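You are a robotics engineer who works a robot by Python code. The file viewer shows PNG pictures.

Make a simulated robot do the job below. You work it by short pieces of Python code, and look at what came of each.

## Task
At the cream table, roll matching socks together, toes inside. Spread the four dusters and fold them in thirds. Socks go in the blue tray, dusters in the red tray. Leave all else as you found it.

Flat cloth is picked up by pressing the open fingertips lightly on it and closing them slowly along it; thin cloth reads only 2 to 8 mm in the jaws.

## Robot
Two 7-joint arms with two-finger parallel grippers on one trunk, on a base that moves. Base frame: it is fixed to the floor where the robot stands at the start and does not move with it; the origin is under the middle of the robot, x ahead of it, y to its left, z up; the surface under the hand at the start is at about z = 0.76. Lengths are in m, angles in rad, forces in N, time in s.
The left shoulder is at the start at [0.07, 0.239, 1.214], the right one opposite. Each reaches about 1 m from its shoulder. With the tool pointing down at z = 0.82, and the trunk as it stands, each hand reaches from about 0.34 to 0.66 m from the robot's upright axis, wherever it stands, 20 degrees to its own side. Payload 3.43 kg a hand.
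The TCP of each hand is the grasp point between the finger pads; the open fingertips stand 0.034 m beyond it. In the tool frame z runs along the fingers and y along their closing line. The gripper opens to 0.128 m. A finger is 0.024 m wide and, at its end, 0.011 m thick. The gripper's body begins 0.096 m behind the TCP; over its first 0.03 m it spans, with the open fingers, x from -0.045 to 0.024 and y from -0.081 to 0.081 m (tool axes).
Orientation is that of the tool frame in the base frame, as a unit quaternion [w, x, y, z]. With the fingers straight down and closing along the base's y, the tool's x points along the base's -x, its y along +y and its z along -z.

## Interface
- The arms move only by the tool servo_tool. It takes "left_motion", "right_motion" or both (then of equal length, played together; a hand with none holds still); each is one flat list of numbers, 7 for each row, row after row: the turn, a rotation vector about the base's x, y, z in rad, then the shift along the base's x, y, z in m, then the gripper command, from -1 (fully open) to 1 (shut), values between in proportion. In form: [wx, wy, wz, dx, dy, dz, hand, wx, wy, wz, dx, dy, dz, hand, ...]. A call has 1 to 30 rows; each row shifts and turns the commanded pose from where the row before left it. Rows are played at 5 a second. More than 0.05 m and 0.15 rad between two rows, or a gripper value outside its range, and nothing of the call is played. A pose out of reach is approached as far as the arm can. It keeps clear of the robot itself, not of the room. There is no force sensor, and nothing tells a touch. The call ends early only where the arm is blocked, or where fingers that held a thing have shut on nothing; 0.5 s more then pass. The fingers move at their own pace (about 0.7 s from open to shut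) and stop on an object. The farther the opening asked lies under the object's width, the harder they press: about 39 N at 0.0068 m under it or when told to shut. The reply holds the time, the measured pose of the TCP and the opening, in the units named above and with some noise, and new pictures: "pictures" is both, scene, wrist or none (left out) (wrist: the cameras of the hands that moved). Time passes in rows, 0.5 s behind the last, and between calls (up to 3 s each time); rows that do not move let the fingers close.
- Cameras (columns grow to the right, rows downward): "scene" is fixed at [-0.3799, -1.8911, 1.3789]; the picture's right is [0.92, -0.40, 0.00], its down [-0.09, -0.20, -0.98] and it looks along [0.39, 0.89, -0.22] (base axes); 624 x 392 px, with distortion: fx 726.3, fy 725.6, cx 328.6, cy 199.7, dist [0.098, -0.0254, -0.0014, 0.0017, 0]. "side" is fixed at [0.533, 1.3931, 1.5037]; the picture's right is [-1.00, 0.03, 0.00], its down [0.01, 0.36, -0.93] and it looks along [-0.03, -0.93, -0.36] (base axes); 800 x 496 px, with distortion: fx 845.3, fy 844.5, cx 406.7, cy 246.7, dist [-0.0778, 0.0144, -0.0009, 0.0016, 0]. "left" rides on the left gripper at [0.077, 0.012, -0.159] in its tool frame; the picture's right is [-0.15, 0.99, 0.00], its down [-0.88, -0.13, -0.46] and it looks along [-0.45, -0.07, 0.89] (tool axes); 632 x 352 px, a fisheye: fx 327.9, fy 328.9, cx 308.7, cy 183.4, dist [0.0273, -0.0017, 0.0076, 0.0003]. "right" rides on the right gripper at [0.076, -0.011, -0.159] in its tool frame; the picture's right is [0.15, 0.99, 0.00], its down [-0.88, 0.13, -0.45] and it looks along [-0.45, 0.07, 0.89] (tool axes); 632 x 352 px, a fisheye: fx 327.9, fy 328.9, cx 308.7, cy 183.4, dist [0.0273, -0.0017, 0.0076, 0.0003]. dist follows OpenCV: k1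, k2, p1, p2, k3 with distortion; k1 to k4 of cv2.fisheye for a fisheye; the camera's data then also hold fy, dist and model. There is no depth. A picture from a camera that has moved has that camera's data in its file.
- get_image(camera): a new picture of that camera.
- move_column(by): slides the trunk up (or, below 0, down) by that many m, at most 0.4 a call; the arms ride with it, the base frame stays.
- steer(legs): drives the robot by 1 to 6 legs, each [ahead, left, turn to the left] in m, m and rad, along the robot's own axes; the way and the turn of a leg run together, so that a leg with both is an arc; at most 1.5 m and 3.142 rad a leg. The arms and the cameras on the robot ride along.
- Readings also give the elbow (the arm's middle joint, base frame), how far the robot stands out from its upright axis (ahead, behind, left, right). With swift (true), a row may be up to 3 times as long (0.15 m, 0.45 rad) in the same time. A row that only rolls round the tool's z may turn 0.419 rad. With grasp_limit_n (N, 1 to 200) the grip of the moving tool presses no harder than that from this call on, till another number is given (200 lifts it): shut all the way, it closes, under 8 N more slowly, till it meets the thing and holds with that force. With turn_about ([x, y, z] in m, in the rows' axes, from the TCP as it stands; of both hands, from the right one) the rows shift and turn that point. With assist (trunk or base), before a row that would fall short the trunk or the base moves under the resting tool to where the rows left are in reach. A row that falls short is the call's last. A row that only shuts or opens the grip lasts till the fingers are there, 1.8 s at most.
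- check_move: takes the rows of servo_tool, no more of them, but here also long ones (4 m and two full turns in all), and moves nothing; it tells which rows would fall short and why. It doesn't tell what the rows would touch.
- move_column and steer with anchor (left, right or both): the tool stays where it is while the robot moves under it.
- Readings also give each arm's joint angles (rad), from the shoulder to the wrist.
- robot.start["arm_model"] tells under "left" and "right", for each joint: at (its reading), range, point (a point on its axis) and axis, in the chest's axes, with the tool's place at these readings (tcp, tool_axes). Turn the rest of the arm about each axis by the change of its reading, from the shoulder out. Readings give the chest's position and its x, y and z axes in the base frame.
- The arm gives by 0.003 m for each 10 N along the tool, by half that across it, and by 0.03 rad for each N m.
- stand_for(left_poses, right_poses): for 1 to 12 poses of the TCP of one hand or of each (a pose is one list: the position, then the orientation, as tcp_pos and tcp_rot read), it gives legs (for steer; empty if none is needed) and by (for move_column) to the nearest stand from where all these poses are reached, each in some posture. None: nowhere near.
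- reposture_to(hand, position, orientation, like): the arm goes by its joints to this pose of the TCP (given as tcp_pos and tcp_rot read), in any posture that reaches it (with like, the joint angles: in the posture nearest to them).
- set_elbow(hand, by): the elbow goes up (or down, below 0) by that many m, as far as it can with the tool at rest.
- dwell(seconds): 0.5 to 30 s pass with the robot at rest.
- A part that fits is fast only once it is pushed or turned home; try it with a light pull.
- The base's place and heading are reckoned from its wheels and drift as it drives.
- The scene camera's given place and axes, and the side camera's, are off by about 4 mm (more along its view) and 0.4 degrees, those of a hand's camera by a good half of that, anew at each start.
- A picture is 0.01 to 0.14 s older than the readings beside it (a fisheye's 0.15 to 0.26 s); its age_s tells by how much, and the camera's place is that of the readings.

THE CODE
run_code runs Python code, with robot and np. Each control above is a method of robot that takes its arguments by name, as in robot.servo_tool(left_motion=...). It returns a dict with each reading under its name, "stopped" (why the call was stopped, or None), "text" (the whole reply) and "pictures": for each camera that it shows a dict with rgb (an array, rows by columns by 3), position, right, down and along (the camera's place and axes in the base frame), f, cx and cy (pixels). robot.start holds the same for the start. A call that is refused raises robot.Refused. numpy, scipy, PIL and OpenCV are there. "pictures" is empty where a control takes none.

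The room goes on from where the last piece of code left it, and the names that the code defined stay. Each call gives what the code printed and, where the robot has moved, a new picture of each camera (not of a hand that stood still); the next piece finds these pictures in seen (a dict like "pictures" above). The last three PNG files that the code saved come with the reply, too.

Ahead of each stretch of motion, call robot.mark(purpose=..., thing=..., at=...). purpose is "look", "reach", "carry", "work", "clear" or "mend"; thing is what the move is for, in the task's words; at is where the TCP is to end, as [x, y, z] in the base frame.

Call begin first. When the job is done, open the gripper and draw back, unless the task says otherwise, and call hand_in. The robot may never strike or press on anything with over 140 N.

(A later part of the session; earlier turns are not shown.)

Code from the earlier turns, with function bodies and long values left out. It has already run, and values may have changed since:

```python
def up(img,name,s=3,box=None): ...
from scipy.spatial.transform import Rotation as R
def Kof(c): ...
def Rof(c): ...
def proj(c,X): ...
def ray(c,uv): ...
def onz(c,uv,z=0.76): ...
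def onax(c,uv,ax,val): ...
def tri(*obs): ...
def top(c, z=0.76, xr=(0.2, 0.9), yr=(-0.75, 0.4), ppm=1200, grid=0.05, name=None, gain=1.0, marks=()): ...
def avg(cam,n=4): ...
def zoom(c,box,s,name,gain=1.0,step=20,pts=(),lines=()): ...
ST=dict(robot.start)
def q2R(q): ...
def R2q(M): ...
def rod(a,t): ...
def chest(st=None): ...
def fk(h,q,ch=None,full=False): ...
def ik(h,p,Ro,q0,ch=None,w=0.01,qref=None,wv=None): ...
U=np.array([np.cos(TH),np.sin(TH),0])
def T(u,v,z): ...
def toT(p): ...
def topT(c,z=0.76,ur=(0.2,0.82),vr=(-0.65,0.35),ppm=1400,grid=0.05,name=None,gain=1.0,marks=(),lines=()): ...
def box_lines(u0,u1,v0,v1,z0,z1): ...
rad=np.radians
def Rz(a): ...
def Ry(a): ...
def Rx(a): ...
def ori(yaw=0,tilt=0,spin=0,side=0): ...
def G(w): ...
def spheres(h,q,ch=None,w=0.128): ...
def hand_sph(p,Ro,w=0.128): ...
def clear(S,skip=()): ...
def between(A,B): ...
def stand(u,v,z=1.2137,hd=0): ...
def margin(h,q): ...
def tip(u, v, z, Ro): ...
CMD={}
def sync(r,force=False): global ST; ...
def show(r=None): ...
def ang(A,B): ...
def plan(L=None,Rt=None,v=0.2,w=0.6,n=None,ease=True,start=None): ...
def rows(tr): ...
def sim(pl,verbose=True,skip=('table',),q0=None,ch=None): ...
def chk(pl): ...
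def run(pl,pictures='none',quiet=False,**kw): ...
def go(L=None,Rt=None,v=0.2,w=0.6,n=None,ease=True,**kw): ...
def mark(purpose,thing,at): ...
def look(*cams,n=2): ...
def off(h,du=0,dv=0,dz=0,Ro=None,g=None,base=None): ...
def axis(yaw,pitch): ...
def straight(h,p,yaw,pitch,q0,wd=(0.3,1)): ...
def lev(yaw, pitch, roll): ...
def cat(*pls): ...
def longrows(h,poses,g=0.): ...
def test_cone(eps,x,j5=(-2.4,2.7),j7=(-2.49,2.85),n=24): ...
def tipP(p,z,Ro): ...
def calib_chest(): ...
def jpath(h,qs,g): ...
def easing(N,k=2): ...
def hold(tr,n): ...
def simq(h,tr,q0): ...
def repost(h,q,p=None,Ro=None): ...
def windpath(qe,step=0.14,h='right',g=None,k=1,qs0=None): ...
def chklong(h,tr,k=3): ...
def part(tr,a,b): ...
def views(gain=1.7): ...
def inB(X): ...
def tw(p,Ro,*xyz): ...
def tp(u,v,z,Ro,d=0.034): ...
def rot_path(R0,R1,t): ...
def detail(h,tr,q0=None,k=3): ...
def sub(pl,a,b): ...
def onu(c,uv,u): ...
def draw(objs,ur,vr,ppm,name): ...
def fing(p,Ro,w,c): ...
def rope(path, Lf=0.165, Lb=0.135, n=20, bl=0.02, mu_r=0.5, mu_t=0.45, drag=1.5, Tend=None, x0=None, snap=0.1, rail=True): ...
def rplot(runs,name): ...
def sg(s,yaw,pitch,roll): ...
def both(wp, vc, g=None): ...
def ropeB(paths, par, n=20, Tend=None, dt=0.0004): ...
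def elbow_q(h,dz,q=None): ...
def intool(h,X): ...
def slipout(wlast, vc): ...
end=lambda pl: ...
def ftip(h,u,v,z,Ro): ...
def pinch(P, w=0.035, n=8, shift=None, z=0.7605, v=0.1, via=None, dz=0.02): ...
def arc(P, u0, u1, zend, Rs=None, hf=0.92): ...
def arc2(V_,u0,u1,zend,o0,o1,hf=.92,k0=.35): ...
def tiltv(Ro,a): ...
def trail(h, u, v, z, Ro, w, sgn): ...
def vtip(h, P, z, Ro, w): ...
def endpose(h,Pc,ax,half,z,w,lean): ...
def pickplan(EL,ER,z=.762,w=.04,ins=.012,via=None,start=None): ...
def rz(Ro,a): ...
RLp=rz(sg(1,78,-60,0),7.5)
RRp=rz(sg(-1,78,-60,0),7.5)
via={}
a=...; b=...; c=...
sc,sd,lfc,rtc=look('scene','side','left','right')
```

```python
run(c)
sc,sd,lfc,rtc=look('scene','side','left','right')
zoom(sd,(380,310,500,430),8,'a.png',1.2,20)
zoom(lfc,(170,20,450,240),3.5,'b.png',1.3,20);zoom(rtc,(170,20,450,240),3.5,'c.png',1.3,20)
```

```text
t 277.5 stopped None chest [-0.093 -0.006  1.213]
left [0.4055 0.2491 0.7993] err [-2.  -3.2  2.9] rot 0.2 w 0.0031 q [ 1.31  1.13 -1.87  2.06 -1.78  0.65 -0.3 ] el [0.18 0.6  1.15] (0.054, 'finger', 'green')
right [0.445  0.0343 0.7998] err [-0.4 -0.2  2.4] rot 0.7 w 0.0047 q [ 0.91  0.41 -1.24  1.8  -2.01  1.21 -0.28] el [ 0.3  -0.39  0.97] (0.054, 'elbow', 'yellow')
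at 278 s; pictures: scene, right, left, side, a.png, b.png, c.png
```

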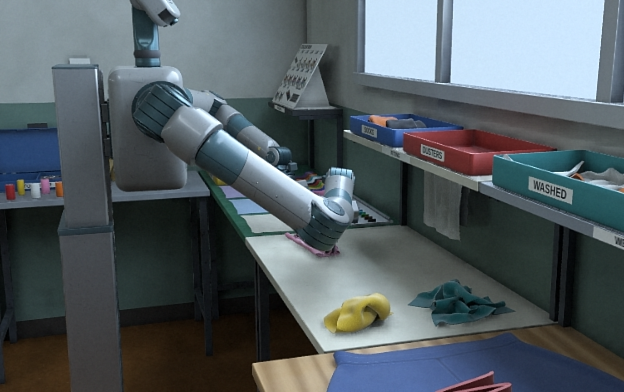

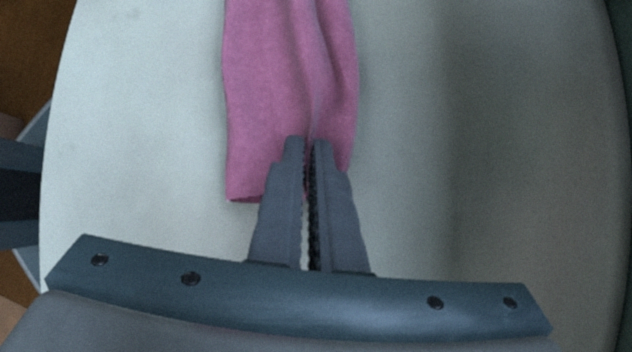

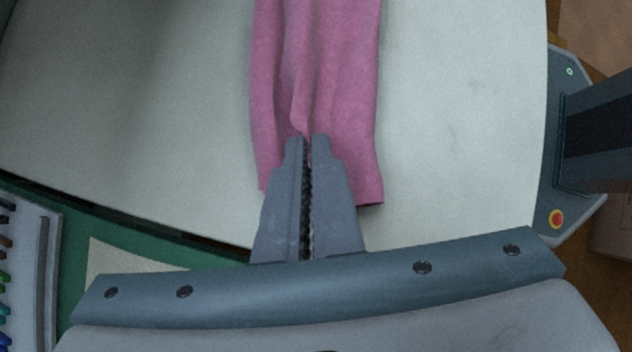

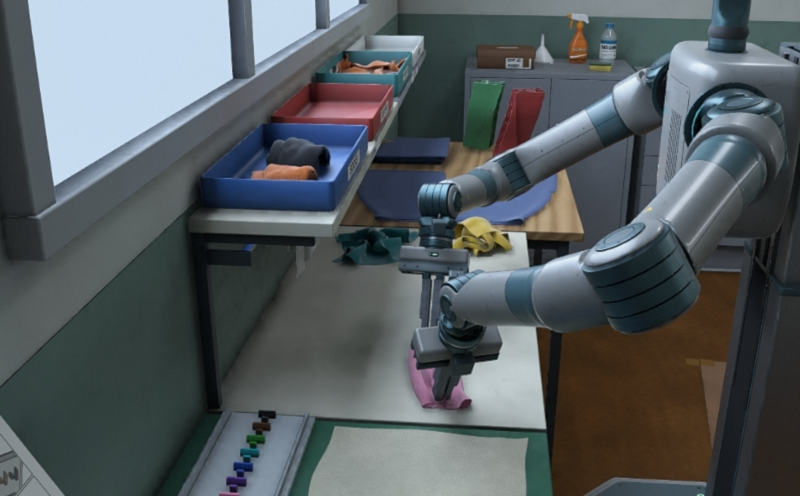

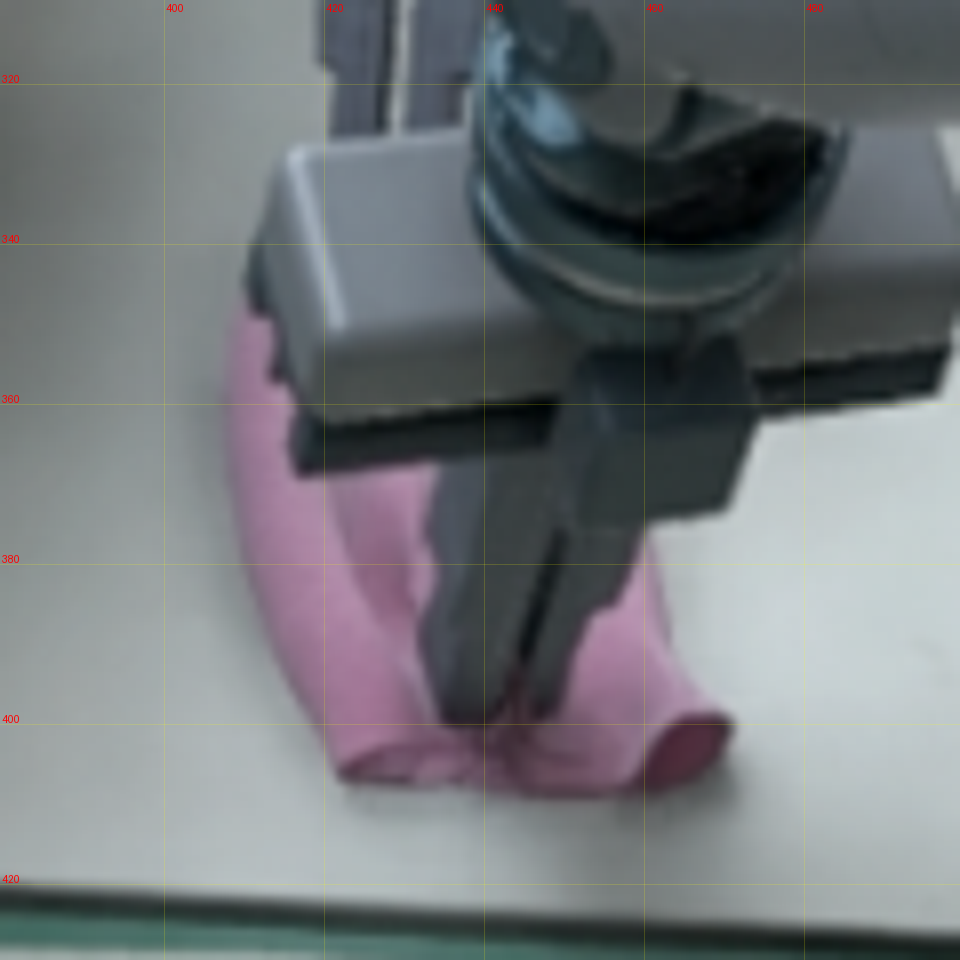

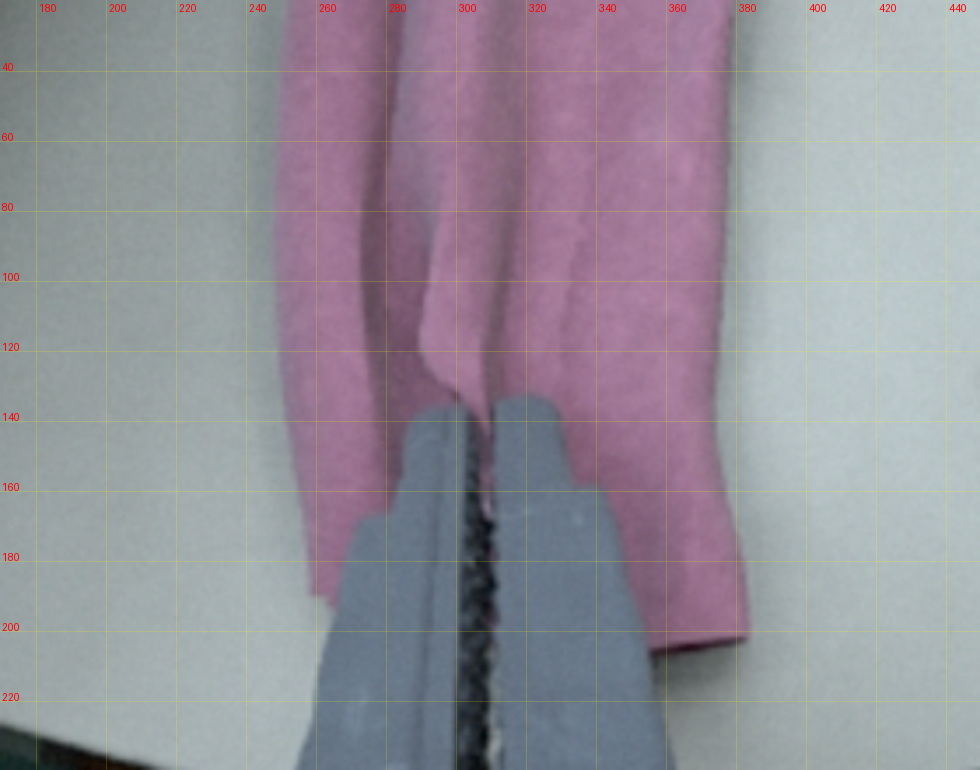

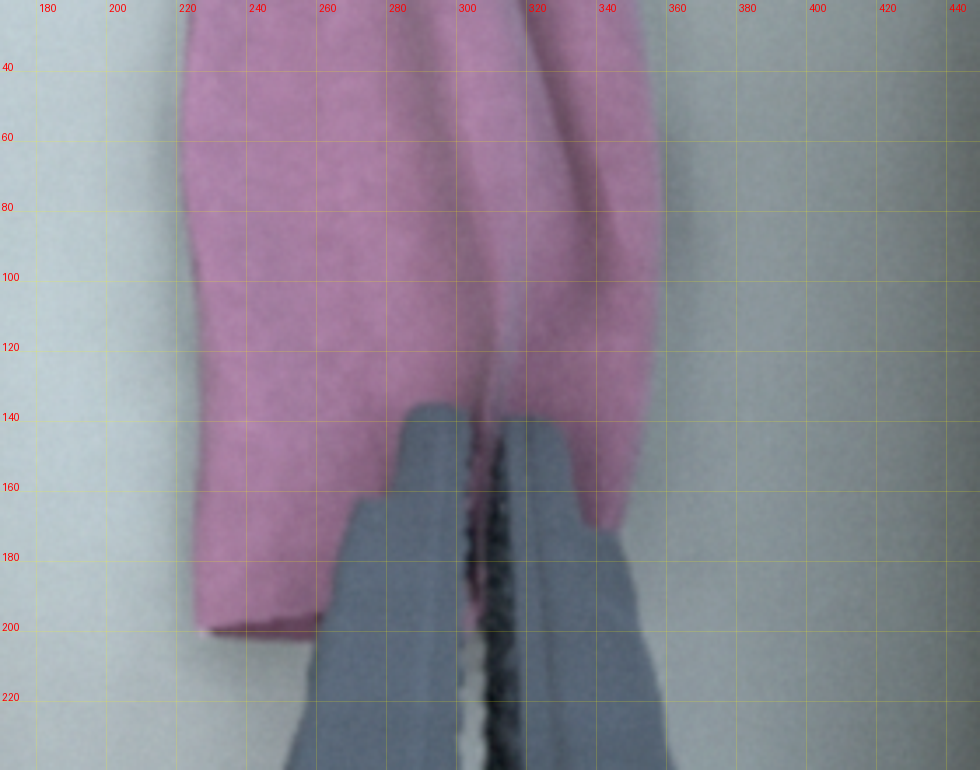

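```python
mark('carry','folded pink duster to the red tray',T(.655,-.26,1.13))
go([off('left',dz=.05,du=.003)],[off('right',dz=.05,du=-.003)],v=.08)
sc,sd,lfc,rtc=look('scene','side','left','right')
zoom(sd,(380,290,500,430),7,'a.png',1.2,20)
zoom(lfc,(170,20,450,240),3.5,'b.png',1.3,20);zoom(rtc,(170,20,450,240),3.5,'c.png',1.3,20)
```

```text
t 279.1 stopped None chest [-0.092 -0.006  1.214]
left [0.4083 0.2498 0.8472] err [-2.3 -2.5  0.8] rot 0.3 w 0.0031 q [ 1.41  1.16 -1.85  2.11 -1.7   0.74 -0.3 ] el [0.17 0.61 1.17] (0.09, 'finger', 'green')
right [0.4414 0.0341 0.8473] err [-1.  -0.5 -0.1] rot 0.4 w 0.0047 q [ 0.96  0.42 -1.21  1.87 -1.97  1.28 -0.22] el [ 0.31 -0.4   0.99] (0.074, 'wrist', 'shelf')
at 279 s; pictures: scene, right, left, side, a.png, b.png, c.png
```

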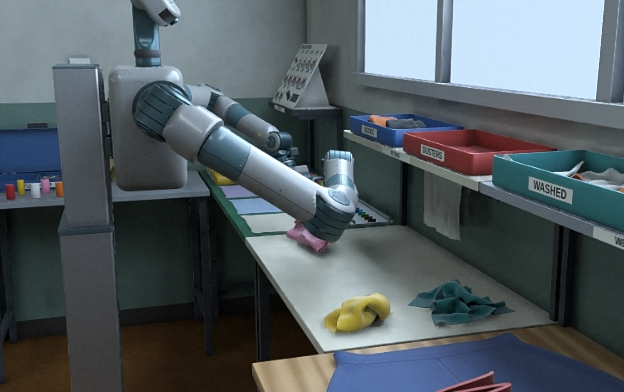

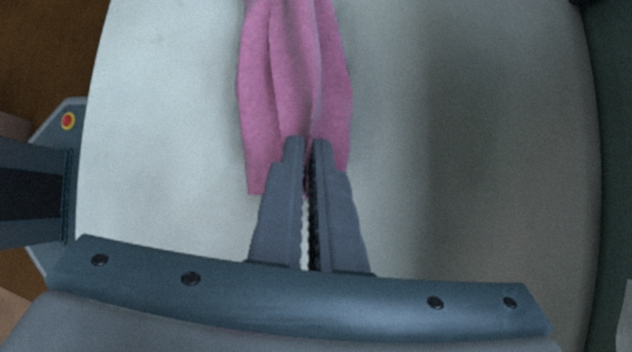

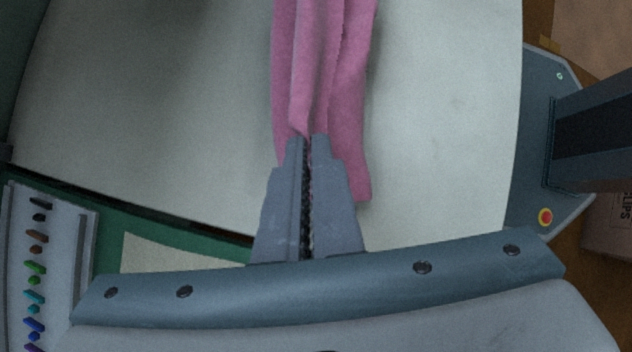

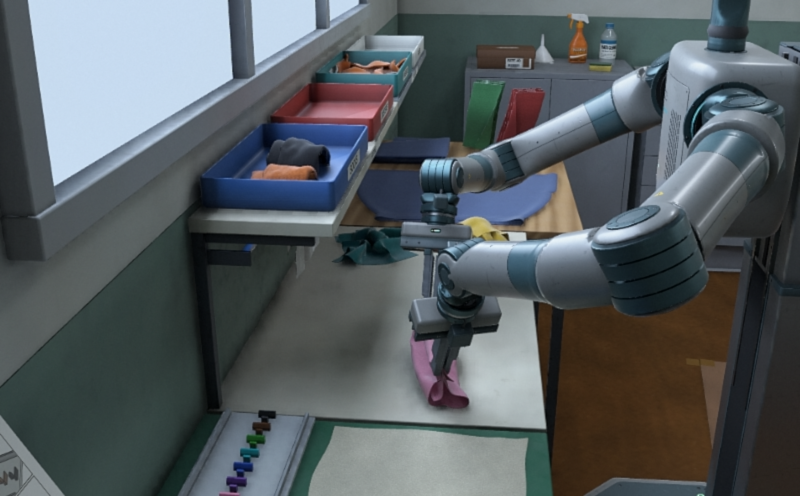

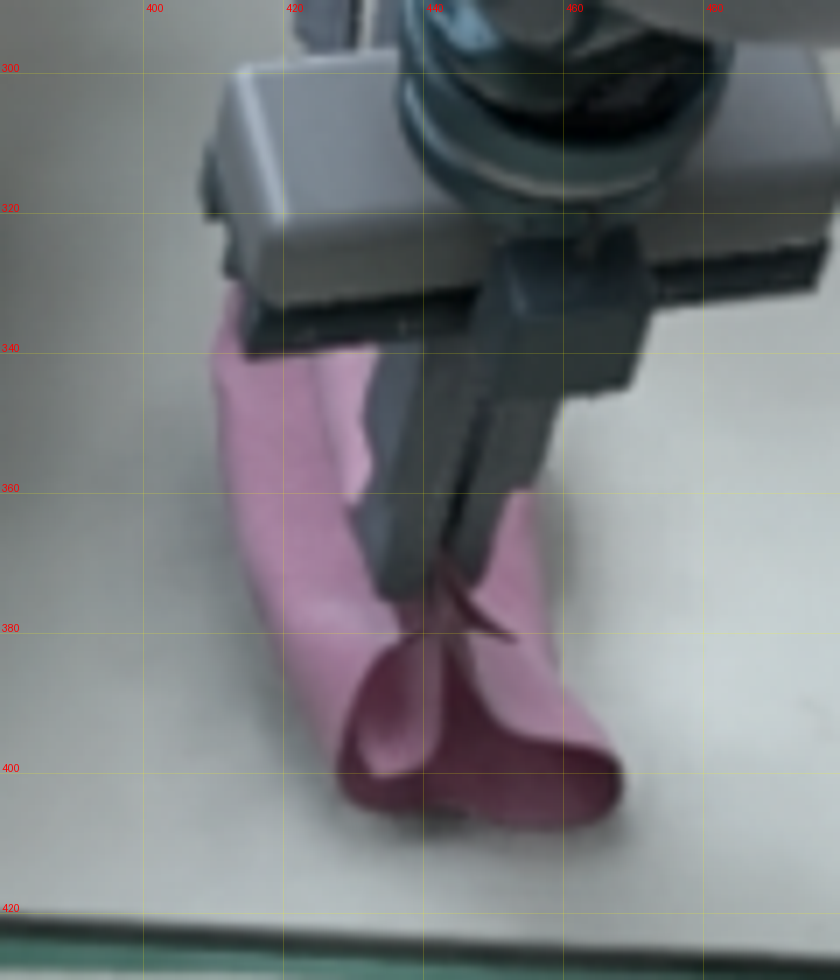

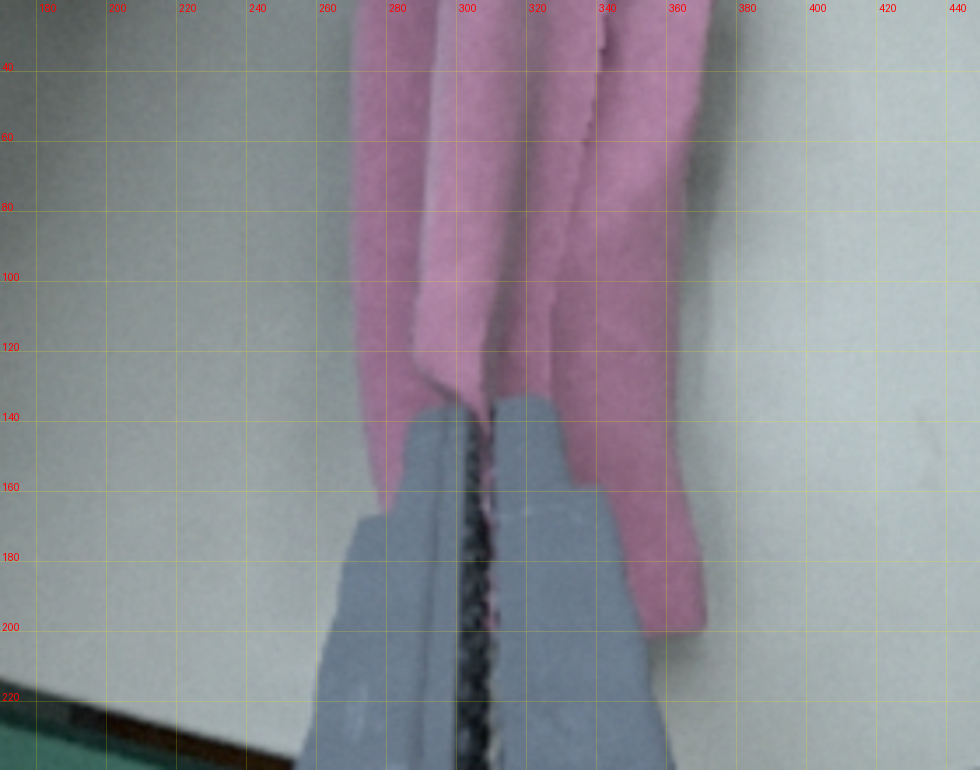

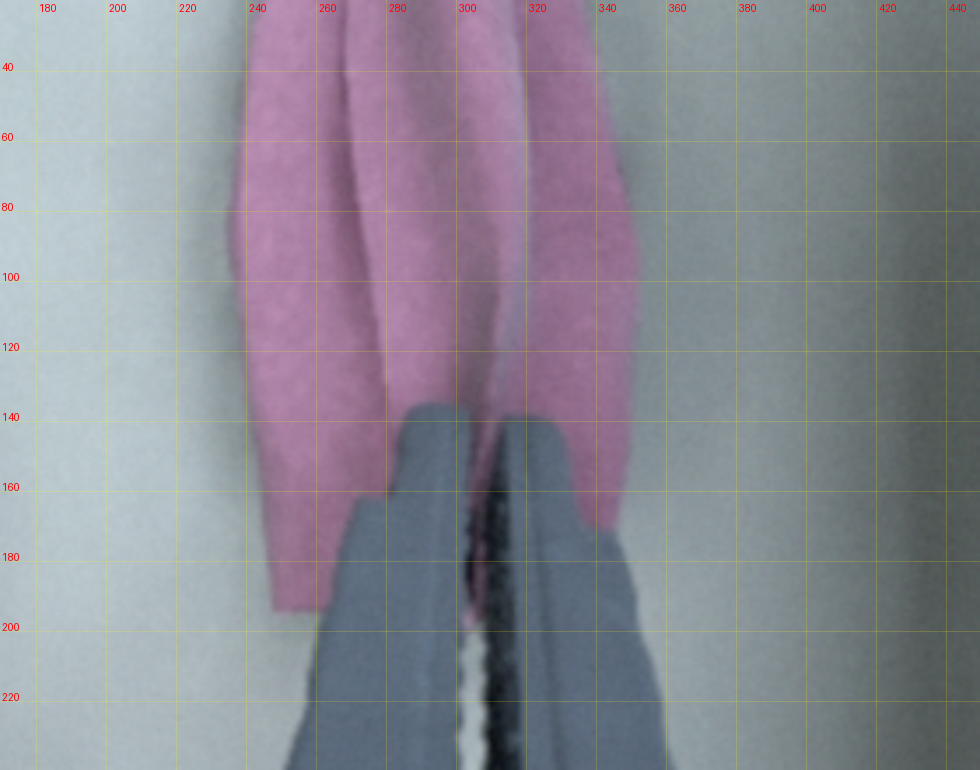

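```python
HS=np.linalg.norm([.446-.411,.235-.051])/2
def strip(uc,vc,z,yaw=0,g=1.,pitch=-60,hs=None,ty=78):
    o=[];hs=hs or HS
    for h,s in(('left',1),('right',-1)):
        Ro=rz(sg(s,ty,pitch,0),yaw);o.append((ftip(h,uc-s*hs*np.sin(rad(yaw)),vc+s*hs*np.cos(rad(yaw)),z,Ro),Ro,g))
    return o
def spl(L,**kw): return plan([x[0] for x in L],[x[1] for x in L],**kw)
def strip2(uc,vc,z,yaw,ry):
    a=strip(uc,vc,z,yaw);b=strip(uc,vc,z,ry);return [(a[k][0],b[k][1],1.) for k in(0,1)]
lift=spl([strip2(.425,.10,.93,5,4),strip2(.43,.02,1.10,1,0),strip2(.45,-.06,1.225,0,0)],v=.22)
q=sim(lift)
for h in lift: detail(h,lift[h],k=4)
DV=-.215
S1={h:[x[0]+T(0,DV,0),x[1],x[2]] for h,x in end(lift).items()}
pl=spl([strip(.56,-.33,1.228),strip(.65,-.355,1.21),strip(.658,-.36,1.15),strip(.658,-.36,1.095)],v=.16,start=S1)
q2=sim(pl,q0=q,ch=stand(-.092,-.006+DV))
for h in pl:
    S=spheres(h,q2[h],stand(-.092,-.006+DV),.05);print(h,toT(fk(h,q2[h],stand(-.092,-.006+DV),True)[2][3]).round(2),clear([s for s in S if s[2]!='finger']))
```

```text
rows 12 worst {'left': (0.086, 'body', 'shelf', 4), 'right': (0.06, 'body', 'shelf', 3)} between (0.191, 'cam', 'cam', 1) {'left': array([ 2.03,  0.66, -1.51,  1.85, -1.06,  1.27, -0.1 ]), 'right': array([ 1.56,  0.7 , -0.8 ,  1.85, -1.26,  1.78, -0.09])}
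0 [ 1.41  1.16 -1.85  2.11 -1.7   0.74 -0.3 ] el [0.17 0.61 1.17] (0.151, 'fore', 'shelf') (0.141, 'body', 'shelf')
4 [ 1.64  1.1  -1.73  2.19 -1.48  0.96 -0.25] el [0.2  0.6  1.22] (0.147, 'fore', 'bF') (0.086, 'body', 'shelf')
8 [ 1.88  0.9  -1.59  2.1  -1.21  1.15 -0.16] el [0.26 0.55 1.3 ] (0.206, 'fore', 'bF') (0.111, 'body', 'bF')
12 [ 2.03  0.66 -1.51  1.85 -1.06  1.27 -0.1 ] el [0.3  0.47 1.38] (0.278, 'fore', 'win') (0.2, 'body', 'bF')
0 [ 0.96  0.42 -1.21  1.87 -1.97  1.28 -0.22] el [ 0.31 -0.39  0.99] (0.074, 'elbow', 'yellow') (0.074, 'wrist', 'shelf')
4 [ 1.14  0.52 -1.08  2.06 -1.78  1.44 -0.03] el [ 0.33 -0.44  1.07] (0.113, 'fore', 'bF') (0.062, 'body', 'shelf')
8 [ 1.37  0.63 -0.9   2.07 -1.47  1.6   0.04] el [ 0.33 -0.48  1.16] (0.159, 'fore', 'rF') (0.11, 'body', 'rF')
12 [ 1.56  0.7  -0.8   1.85 -1.26  1.78 -0.09] el [ 0.31 -0.51  1.23] (0.198, 'elbow', 'rF') (0.201, 'body', 'rF')
rows 12 worst {'left': (0.022, 'body', 'sill', 11), 'right': (0.024, 'body', 'sill', 11)} between (0.192, 'cam', 'cam', 1) {'left': array([ 1.76,  0.28, -1.59,  1.15, -1.16,  1.22, -0.51]), 'right': array([ 1.44,  0.62, -0.91,  1.19, -1.51,  1.71, -0.78])}
left [0.39 0.1  1.29] (0.022, 'body', 'sill')
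right [ 0.34 -0.69  1.19] (0.024, 'body', 'sill')
at 279 s; pictures: none, as the robot has not moved
```

```python
run(lift)
print({k:v for k,v in ST.items() if k not in('text',) and not k.startswith(('left','right'))})
def drive(legs):
    old={h:(np.array(ST[h+'_tcp_pos']),CMD[h][0].copy(),CMD[h][1].copy()) for h in CMD};st0=dict(ST)
    r=robot.steer(legs=legs);print(r['text']);sync(r)
    return old,st0
old,st0=drive([[0,DV,0]])
print({k:v for k,v in ST.items() if k not in('text',) and not k.startswith(('left','right'))})
```

```text
eft_elbow: [0.324, 0.217, 1.379]
right_tcp_pos: [0.3966, -0.4337, 1.26]
right_tcp_rot: [-0.152, 0.785, 0.562, 0.213]
right_gripper_width: 0.0047
right_joint angles: [1.592, 0.724, -0.841, 1.866, -1.23, 1.742, -0.098]
right_elbow: [0.214, -0.759, 1.243]
trunk travel left (down, up): [-0.694, 0.246]
robot x, y, heading: [-0.1212, -0.2053, -0.134]
stands out: [0.6, 0.3, 0.55, 0.59]
chest position: [-0.1178, -0.2056, 1.214]
chest axes: [[0.9914, -0.1307, -0.0041], [0.1307, 0.9914, -0.0001], [0.0041, -0.0004, 1.0]]
{'stopped': None, 'clock': 284.5, 'trunk travel left (down, up)': [-0.694, 0.246], 'robot x, y, heading': [-0.1212, -0.2053, -0.134], 'stands out': [0.6, 0.3, 0.55, 0.59], 'chest position': [-0.1178, -0.2056, 1.214], 'chest axes': [[0.9914, -0.1307, -0.0041], [0.1307, 0.9914, -0.0001], [0.0041, -0.0004, 1.0]], 'pictures': {'scene': {'position': array([-0.3799, -1.8911,  1.3789]), 'right': array([ 0.9162, -0.4007,  0.    ]), 'down': array([-0.0869, -0.1988, -0.9762]), 'along': array([ 0.3911,  0.8944, -0.217 ]), 'f': 726.3, 'cx': 328.6, 'cy': 199.7, 'fy': 725.6, 'dist': array([ 0.098 , -0.0254, -0.0014,  0.0017,  0.    ]), 'model': 'radial', 'age_s': 0.032, 'rgb': array([[[136, 153, 158],
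        [137, 152, 159],
        [136, 150, 157],
        ...,
        [ 93, 109, 126],
        [ 92, 108, 125],
        [ 89, 103, 121]],

       [[138, 154, 160],
        [138, 153, 160],
        [138, 153, 159],
        ...,
        [ 93, 109, 126],
        [ 90, 106, 122],
        [ 86, 101, 118]],

       [[139, 154, 160],
        [138, 153, 160],
        [136, 151, 158],
        ...,
        [ 93, 108, 124],
        [ 89, 104, 121],
        [ 87, 102, 118]],

       ...,

       [[ 58,  41,  24],
        [ 59,  42,  25],
        [ 54,  37,  21],
        ...,
        [ 33,  44,  67],
        [ 32,  43,  66],
        [ 33,  44,  66]],

       [[ 58,  41,  24],
        [ 58,  41,  23],
        [ 56,  39,  22],
        ...,
        [ 34,  46,  69],
        [ 32,  44,  65],
        [ 32,  43,  66]],

       [[ 57,  40,  23],
        [ 56,  40,  23],
        [ 53,  38,  20],
        ...,
        [ 33,  46,  68],
        [ 33,  45,  67],
        [ 31,  42,  66]]], shape=(392, 624, 3), dtype=uint8)}, 'right': {'position': array([ 0.4044, -0.2189,  1.2827]), 'right': array([-0.148 ,  0.989 , -0.0014]), 'down': array([0.8791, 0.1322, 0.458 ]), 'along': array([ 0.4532,  0.0665, -0.8889]), 'f': 327.9, 'cx': 308.7, 'cy': 183.4, 'fy': 328.9, 'dist': array([ 0.0273, -0.0017,  0.0076,  0.0003]), 'model': 'fisheye', 'age_s': 0.184, 'rgb': array([[[ 56,  76, 127],
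        [ 54,  73, 123],
        [ 48,  71, 119],
        ...,
        [ 62,  46,  26],
        [ 57,  41,  22],
        [ 54,  38,  18]],

       [[ 54,  74, 123],
        [ 53,  73, 121],
        [ 50,  72, 121],
        ...,
        [ 59,  43,  23],
        [ 55,  40,  20],
        [ 52,  38,  18]],

       [[ 54,  74, 122],
        [ 53,  75, 123],
        [ 51,  71, 122],
        ...,
        [ 53,  41,  22],
        [ 55,  40,  21],
        [ 52,  39,  18]],

       ...,

       [[ 74,  83,  90],
        [ 67,  77,  82],
        [ 65,  74,  80],
        ...,
        [ 46,  64,  63],
        [ 44,  61,  63],
        [ 48,  66,  66]],

       [[ 69,  77,  84],
        [ 63,  73,  78],
        [ 62,  69,  73],
        ...,
        [ 45,  63,  62],
        [ 44,  60,  61],
        [ 50,  67,  65]],

       [[ 63,  73,  80],
        [ 63,  72,  77],
        [ 64,  70,  76],
        ...,
        [ 48,  67,  66],
        [ 50,  66,  66],
        [ 52,  65,  65]]], shape=(352, 632, 3), dtype=uint8)}, 'left': {'position': array([0.418 , 0.1784, 1.2639]), 'right': array([0.1467, 0.9892, 0.    ]), 'down': array([ 0.88  , -0.1306,  0.4567]), 'along': array([ 0.4518, -0.0669, -0.8896]), 'f': 327.9, 'cx': 308.7, 'cy': 183.4, 'fy': 328.9, 'dist': array([ 0.0273, -0.0017,  0.0076,  0.0003]), 'model': 'fisheye', 'age_s': 0.216, 'rgb': array([[[178, 189, 189],
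        [178, 193, 194],
        [177, 191, 192],
        ...,
        [ 36,  71,  61],
        [ 37,  73,  63],
        [ 36,  75,  61]],

       [[180, 193, 194],
        [178, 193, 193],
        [176, 190, 191],
        ...,
        [ 37,  73,  63],
        [ 37,  72,  62],
        [ 36,  73,  62]],

       [[177, 190, 192],
        [177, 191, 191],
        [176, 189, 188],
        ...,
        [ 36,  72,  62],
        [ 36,  73,  63],
        [ 33,  70,  61]],

       ...,

       [[ 63,  32,  46],
        [ 67,  48,  77],
        [ 84,  86, 131],
        ...,
        [ 43,  58,  57],
        [ 39,  54,  52],
        [ 36,  51,  48]],

       [[ 69,  30,  34],
        [ 64,  33,  49],
        [ 70,  55,  88],
        ...,
        [ 42,  56,  54],
        [ 37,  52,  50],
        [ 37,  52,  49]],

       [[ 81,  37,  40],
        [ 69,  30,  41],
        [ 58,  33,  57],
        ...,
        [ 38,  53,  50],
        [ 31,  46,  42],
        [ 33,  48,  45]]], shape=(352, 632, 3), dtype=uint8)}, 'side': {'position': array([0.533 , 1.3931, 1.5037]), 'right': array([-0.9995,  0.0317,  0.    ]), 'down': array([ 0.0114,  0.3605, -0.9327]), 'along': array([-0.0296, -0.9322, -0.3606]), 'f': 845.3, 'cx': 406.7, 'cy': 246.7, 'fy': 844.5, 'dist': array([-0.0778,  0.0144, -0.0009,  0.0016,  0.    ]), 'model': 'radial', 'age_s': 0.024, 'rgb': array([[[ 52,  57,  59],
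        [ 56,  62,  64],
        [ 63,  69,  72],
        ...,
        [127, 135, 137],
        [128, 136, 137],
        [126, 134, 136]],

       [[ 52,  57,  60],
        [ 56,  62,  64],
        [ 62,  68,  71],
        ...,
        [127, 136, 138],
        [128, 137, 138],
        [128, 136, 137]],

       [[ 53,  58,  61],
        [ 56,  61,  64],
        [ 61,  67,  70],
        ...,
        [127, 136, 138],
        [128, 137, 138],
        [127, 135, 137]],

       ...,

       [[109, 118, 118],
        [108, 117, 118],
        [108, 117, 118],
        ...,
        [112,  89,  73],
        [112,  89,  73],
        [113,  90,  74]],

       [[108, 117, 117],
        [108, 118, 118],
        [108, 117, 118],
        ...,
        [110,  88,  72],
        [112,  89,  73],
        [114,  90,  73]],

       [[110, 118, 118],
        [109, 118, 119],
        [109, 117, 118],
        ...,
        [111,  89,  73],
        [113,  90,  74],
        [112,  88,  72]]], shape=(496, 800, 3), dtype=uint8)}}, 'arm_model': {'left': {'at': [1.78826, 0.7018, -1.46573, 2.09928, -1.30638, 1.69471, -1.71967], 'range': [[-1.15192, 2.96706], [-0.40143, 2.56563], [-2.56563, 2.56563], [0.03491, 2.51327], [-2.86234, 2.86234], [-2.00713, 2.00713], [-3.00197, 3.00197]], 'point': [[0.0652, 0.1635, 0.0006], [0.0652, 0.2396, 0.0006], [0.161, 0.3226, 0.0221], [0.4041, 0.4914, 0.0803], [0.4507, 0.3915, 0.1026], [0.484, 0.1668, 0.1314], [0.4844, 0.1668, 0.0764]], 'axis': [[0.0, -1.0, 0.0002], [-0.2196, 0.0002, 0.9756], [-0.745, -0.6456, -0.1676], [0.2844, -0.0802, -0.9553], [-0.1454, 0.9814, -0.1257], [0.989, 0.1476, 0.0085], [-0.0087, 0.0008, 1.0]], 'slides': [False, False, False, False, False, False, False], 'tcp': [0.486, 0.1666, -0.1046], 'tool_axes': [[-1.0, 0.0008, -0.0087], [0.0008, 1.0, -0.0008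], [0.0087, -0.0008, -1.0]]}, 'right': {'at': [1.84708, 0.80198, -1.47655, 2.1403, -1.25542, 1.7099, -1.77395], 'range': [[-1.15192, 2.96706], [-0.40143, 2.56563], [-2.56563, 2.56563], [0.03491, 2.51327], [-2.86234, 2.86234], [-2.00713, 2.00713], [-3.00197, 3.00197]], 'point': [[0.0652, -0.1631, 0.0006], [0.0652, -0.2392, 0.0007], [0.1511, -0.3316, 0.0254], [0.373, -0.5246, 0.0925], [0.4243, -0.4276, 0.1178], [0.4694, -0.2055, 0.1496], [0.47, -0.2056, 0.0946]], 'axis': [[0.0, -1.0, 0.0002], [0.2765, -0.0002, -0.961], [0.6681, -0.7188, 0.1924], [-0.3402, -0.0652, 0.9381], [0.1971, 0.9705, 0.139], [-0.9796, 0.2005, -0.0107], [0.0105, -0.0019, -0.9999]], 'slides': [False, False, False, False, False, False, False], 'tcp': [0.4719, -0.2059, -0.0864], 'tool_axes': [[-0.9999, -0.0013, -0.0105], [-0.0013, 1.0, -0.0019], [0.0105, -0.0019, -0.9999]]}}}
at 285 s; pictures: scene, right, left, side
```

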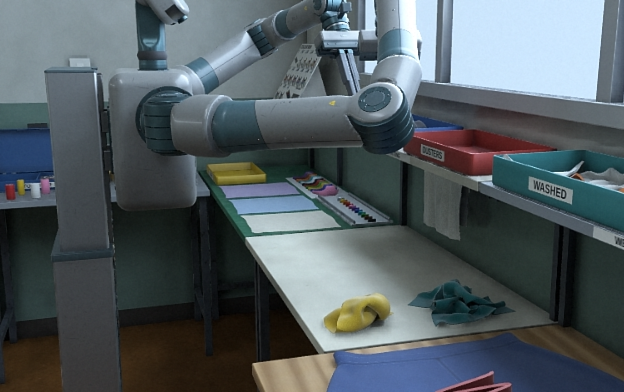

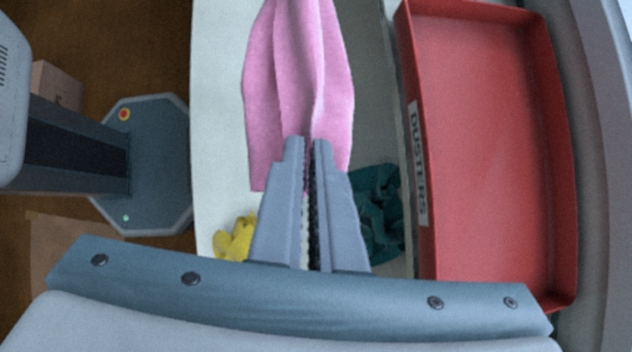

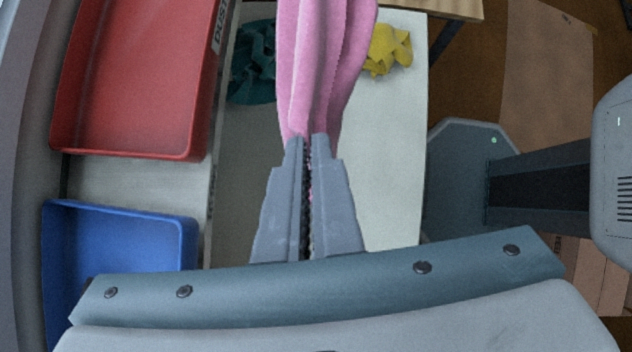

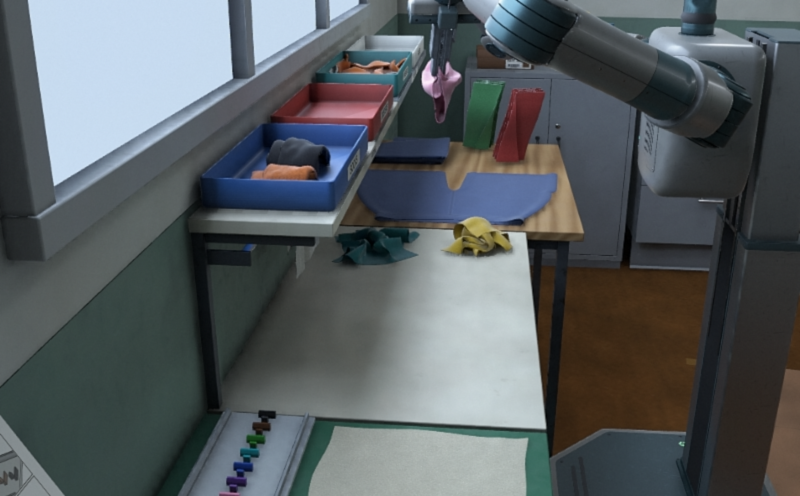

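```python
def resync(old,st0):
    a=np.array(st0['robot x, y, heading']);b=np.array(ST['robot x, y, heading']);Rd=Rz(b[2]-a[2])
    for h in CMD:
        CMD[h][0]=Rd@(old[h][1]-[a[0],a[1],0])+[b[0],b[1],0];CMD[h][1]=Rd@old[h][2]
    show()
resync(old,st0)
sc,sd,lfc,rtc=look('scene','side','left','right')
zoom(sd,(400,30,490,140),8,'a.png',1.2,20)
rim=[T(.574,-.18,1.141),T(.779,-.18,1.141),T(.779,-.55,1.141),T(.574,-.55,1.141),T(.574,-.18,1.141)]
edge=[T(.24,.3,.76),T(.24,-.606,.76),T(.79,-.606,.76)]
zoom(lfc,(0,0,632,352),2,'b.png',1.2,0,lines=[rim,edge]);zoom(rtc,(0,0,632,352),2,'c.png',1.2,0,lines=[rim,edge])
```

```text
t 284.5 stopped None chest [-0.091 -0.219  1.214]
left [ 0.4471 -0.1609  1.2609] err [-2.5 -0.9  1.5] rot 0.4 w 0.0031 q [ 2.04  0.66 -1.5   1.87 -1.06  1.27 -0.08] el [0.29 0.26 1.38] (0.165, 'finger', 'rL')
right [ 0.4485 -0.3798  1.26  ] err [ 0.1  1.5 -0.4] rot 0.5 w 0.0047 q [ 1.59  0.72 -0.84  1.87 -1.23  1.74 -0.1 ] el [ 0.31 -0.73  1.24] (0.161, 'finger', 'rF')
at 285 s; pictures: a.png, b.png, c.png
```

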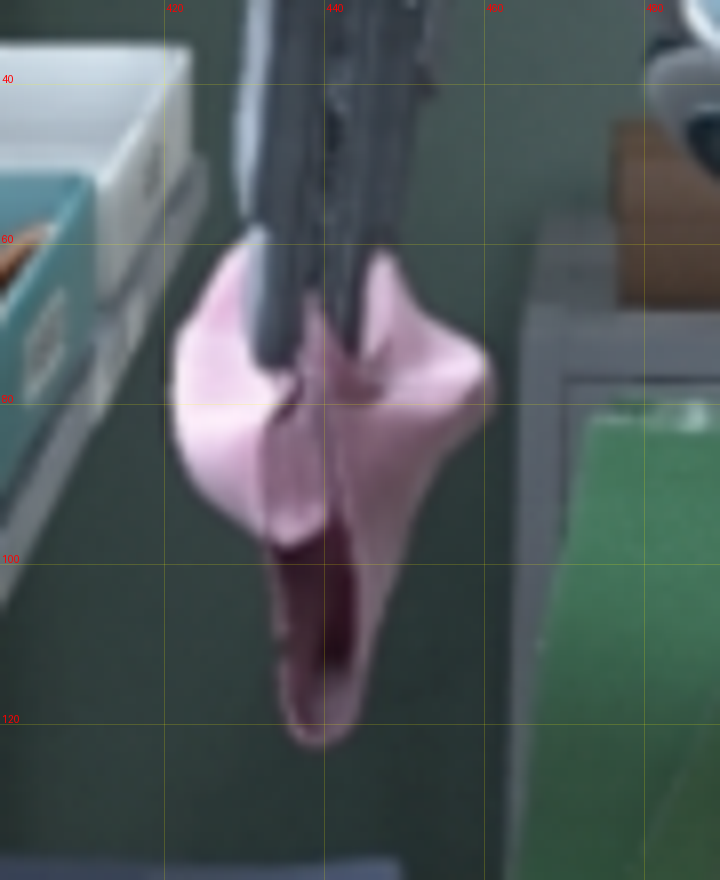

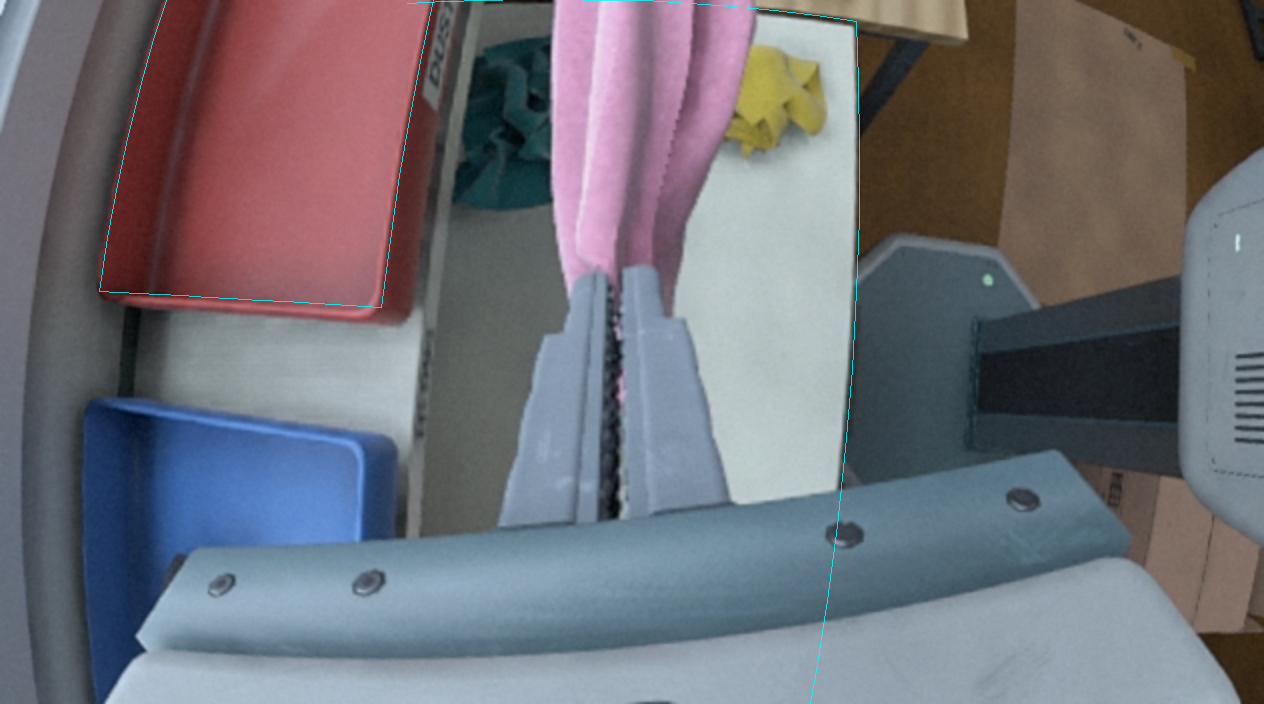

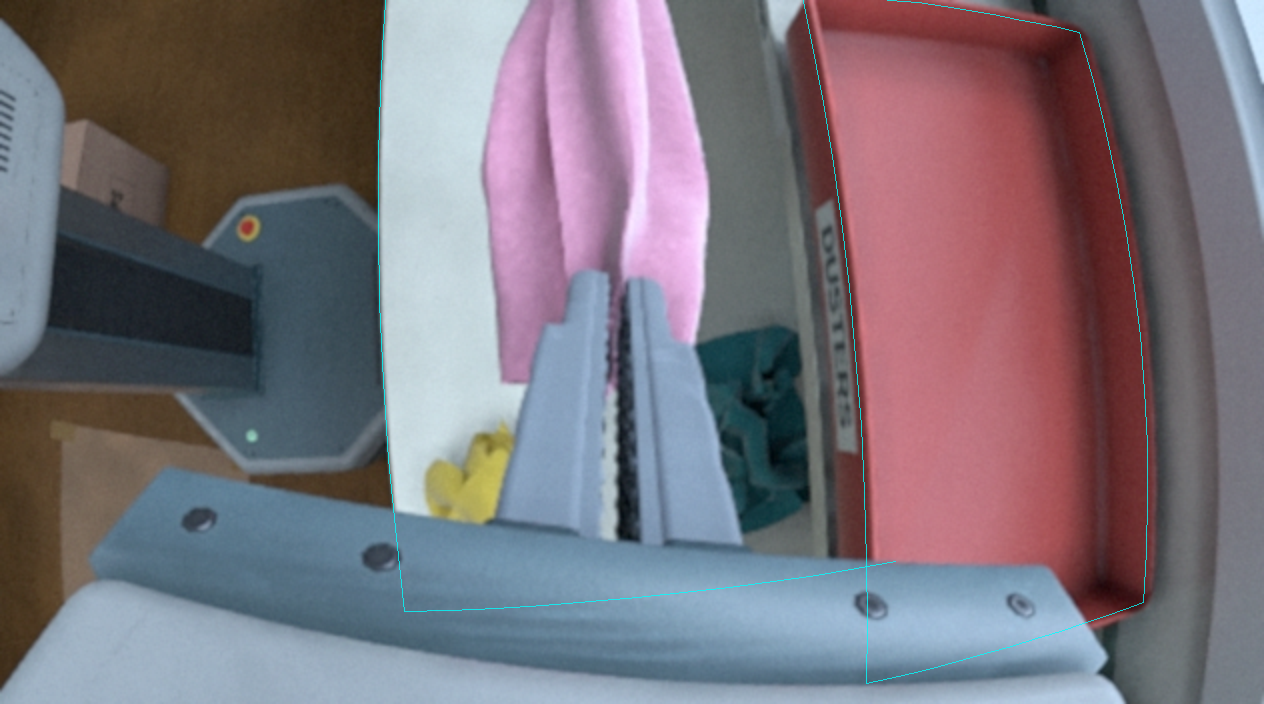

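```python
pl=spl([strip(.54,-.325,1.246),strip(.64,-.356,1.24),strip(.66,-.36,1.195),strip(.66,-.36,1.15)],v=.15)
sim(pl);run(pl)
sc,sd,lfc,rtc=look('scene','side','left','right')
zoom(sd,(270,40,400,150),8,'a.png',1.2,20)
zoom(lfc,(130,0,480,260),3,'b.png',1.1,20);zoom(rtc,(130,0,480,260),3,'c.png',1.1,20)
```

```text
rows 12 worst {'left': (0.027, 'body', 'sill', 12), 'right': (0.029, 'body', 'sill', 12)} between (0.192, 'cam', 'cam', 1) {'left': array([ 1.82,  0.23, -1.56,  1.04, -1.13,  1.31, -0.55]), 'right': array([ 1.56,  0.58, -0.96,  1.07, -1.47,  1.76, -0.81])}
t 288.3 stopped None chest [-0.089 -0.22   1.214]
left [ 0.6561 -0.249   1.1864] err [-2.6 -0.5  2. ] rot 0.4 w 0.0031 q [ 1.83  0.25 -1.54  1.09 -1.15  1.31 -0.51] el [0.38 0.09 1.32] (0.037, 'body', 'sill')
right [ 0.6568 -0.4672  1.1852] err [-0.5  2.5 -0.2] rot 0.5 w 0.0047 q [ 1.61  0.61 -1.07  1.1  -1.38  1.7  -0.8 ] el [ 0.34 -0.68  1.25] (0.034, 'body', 'sill')
at 288 s; pictures: scene, right, left, side, a.png, b.png, c.png
```

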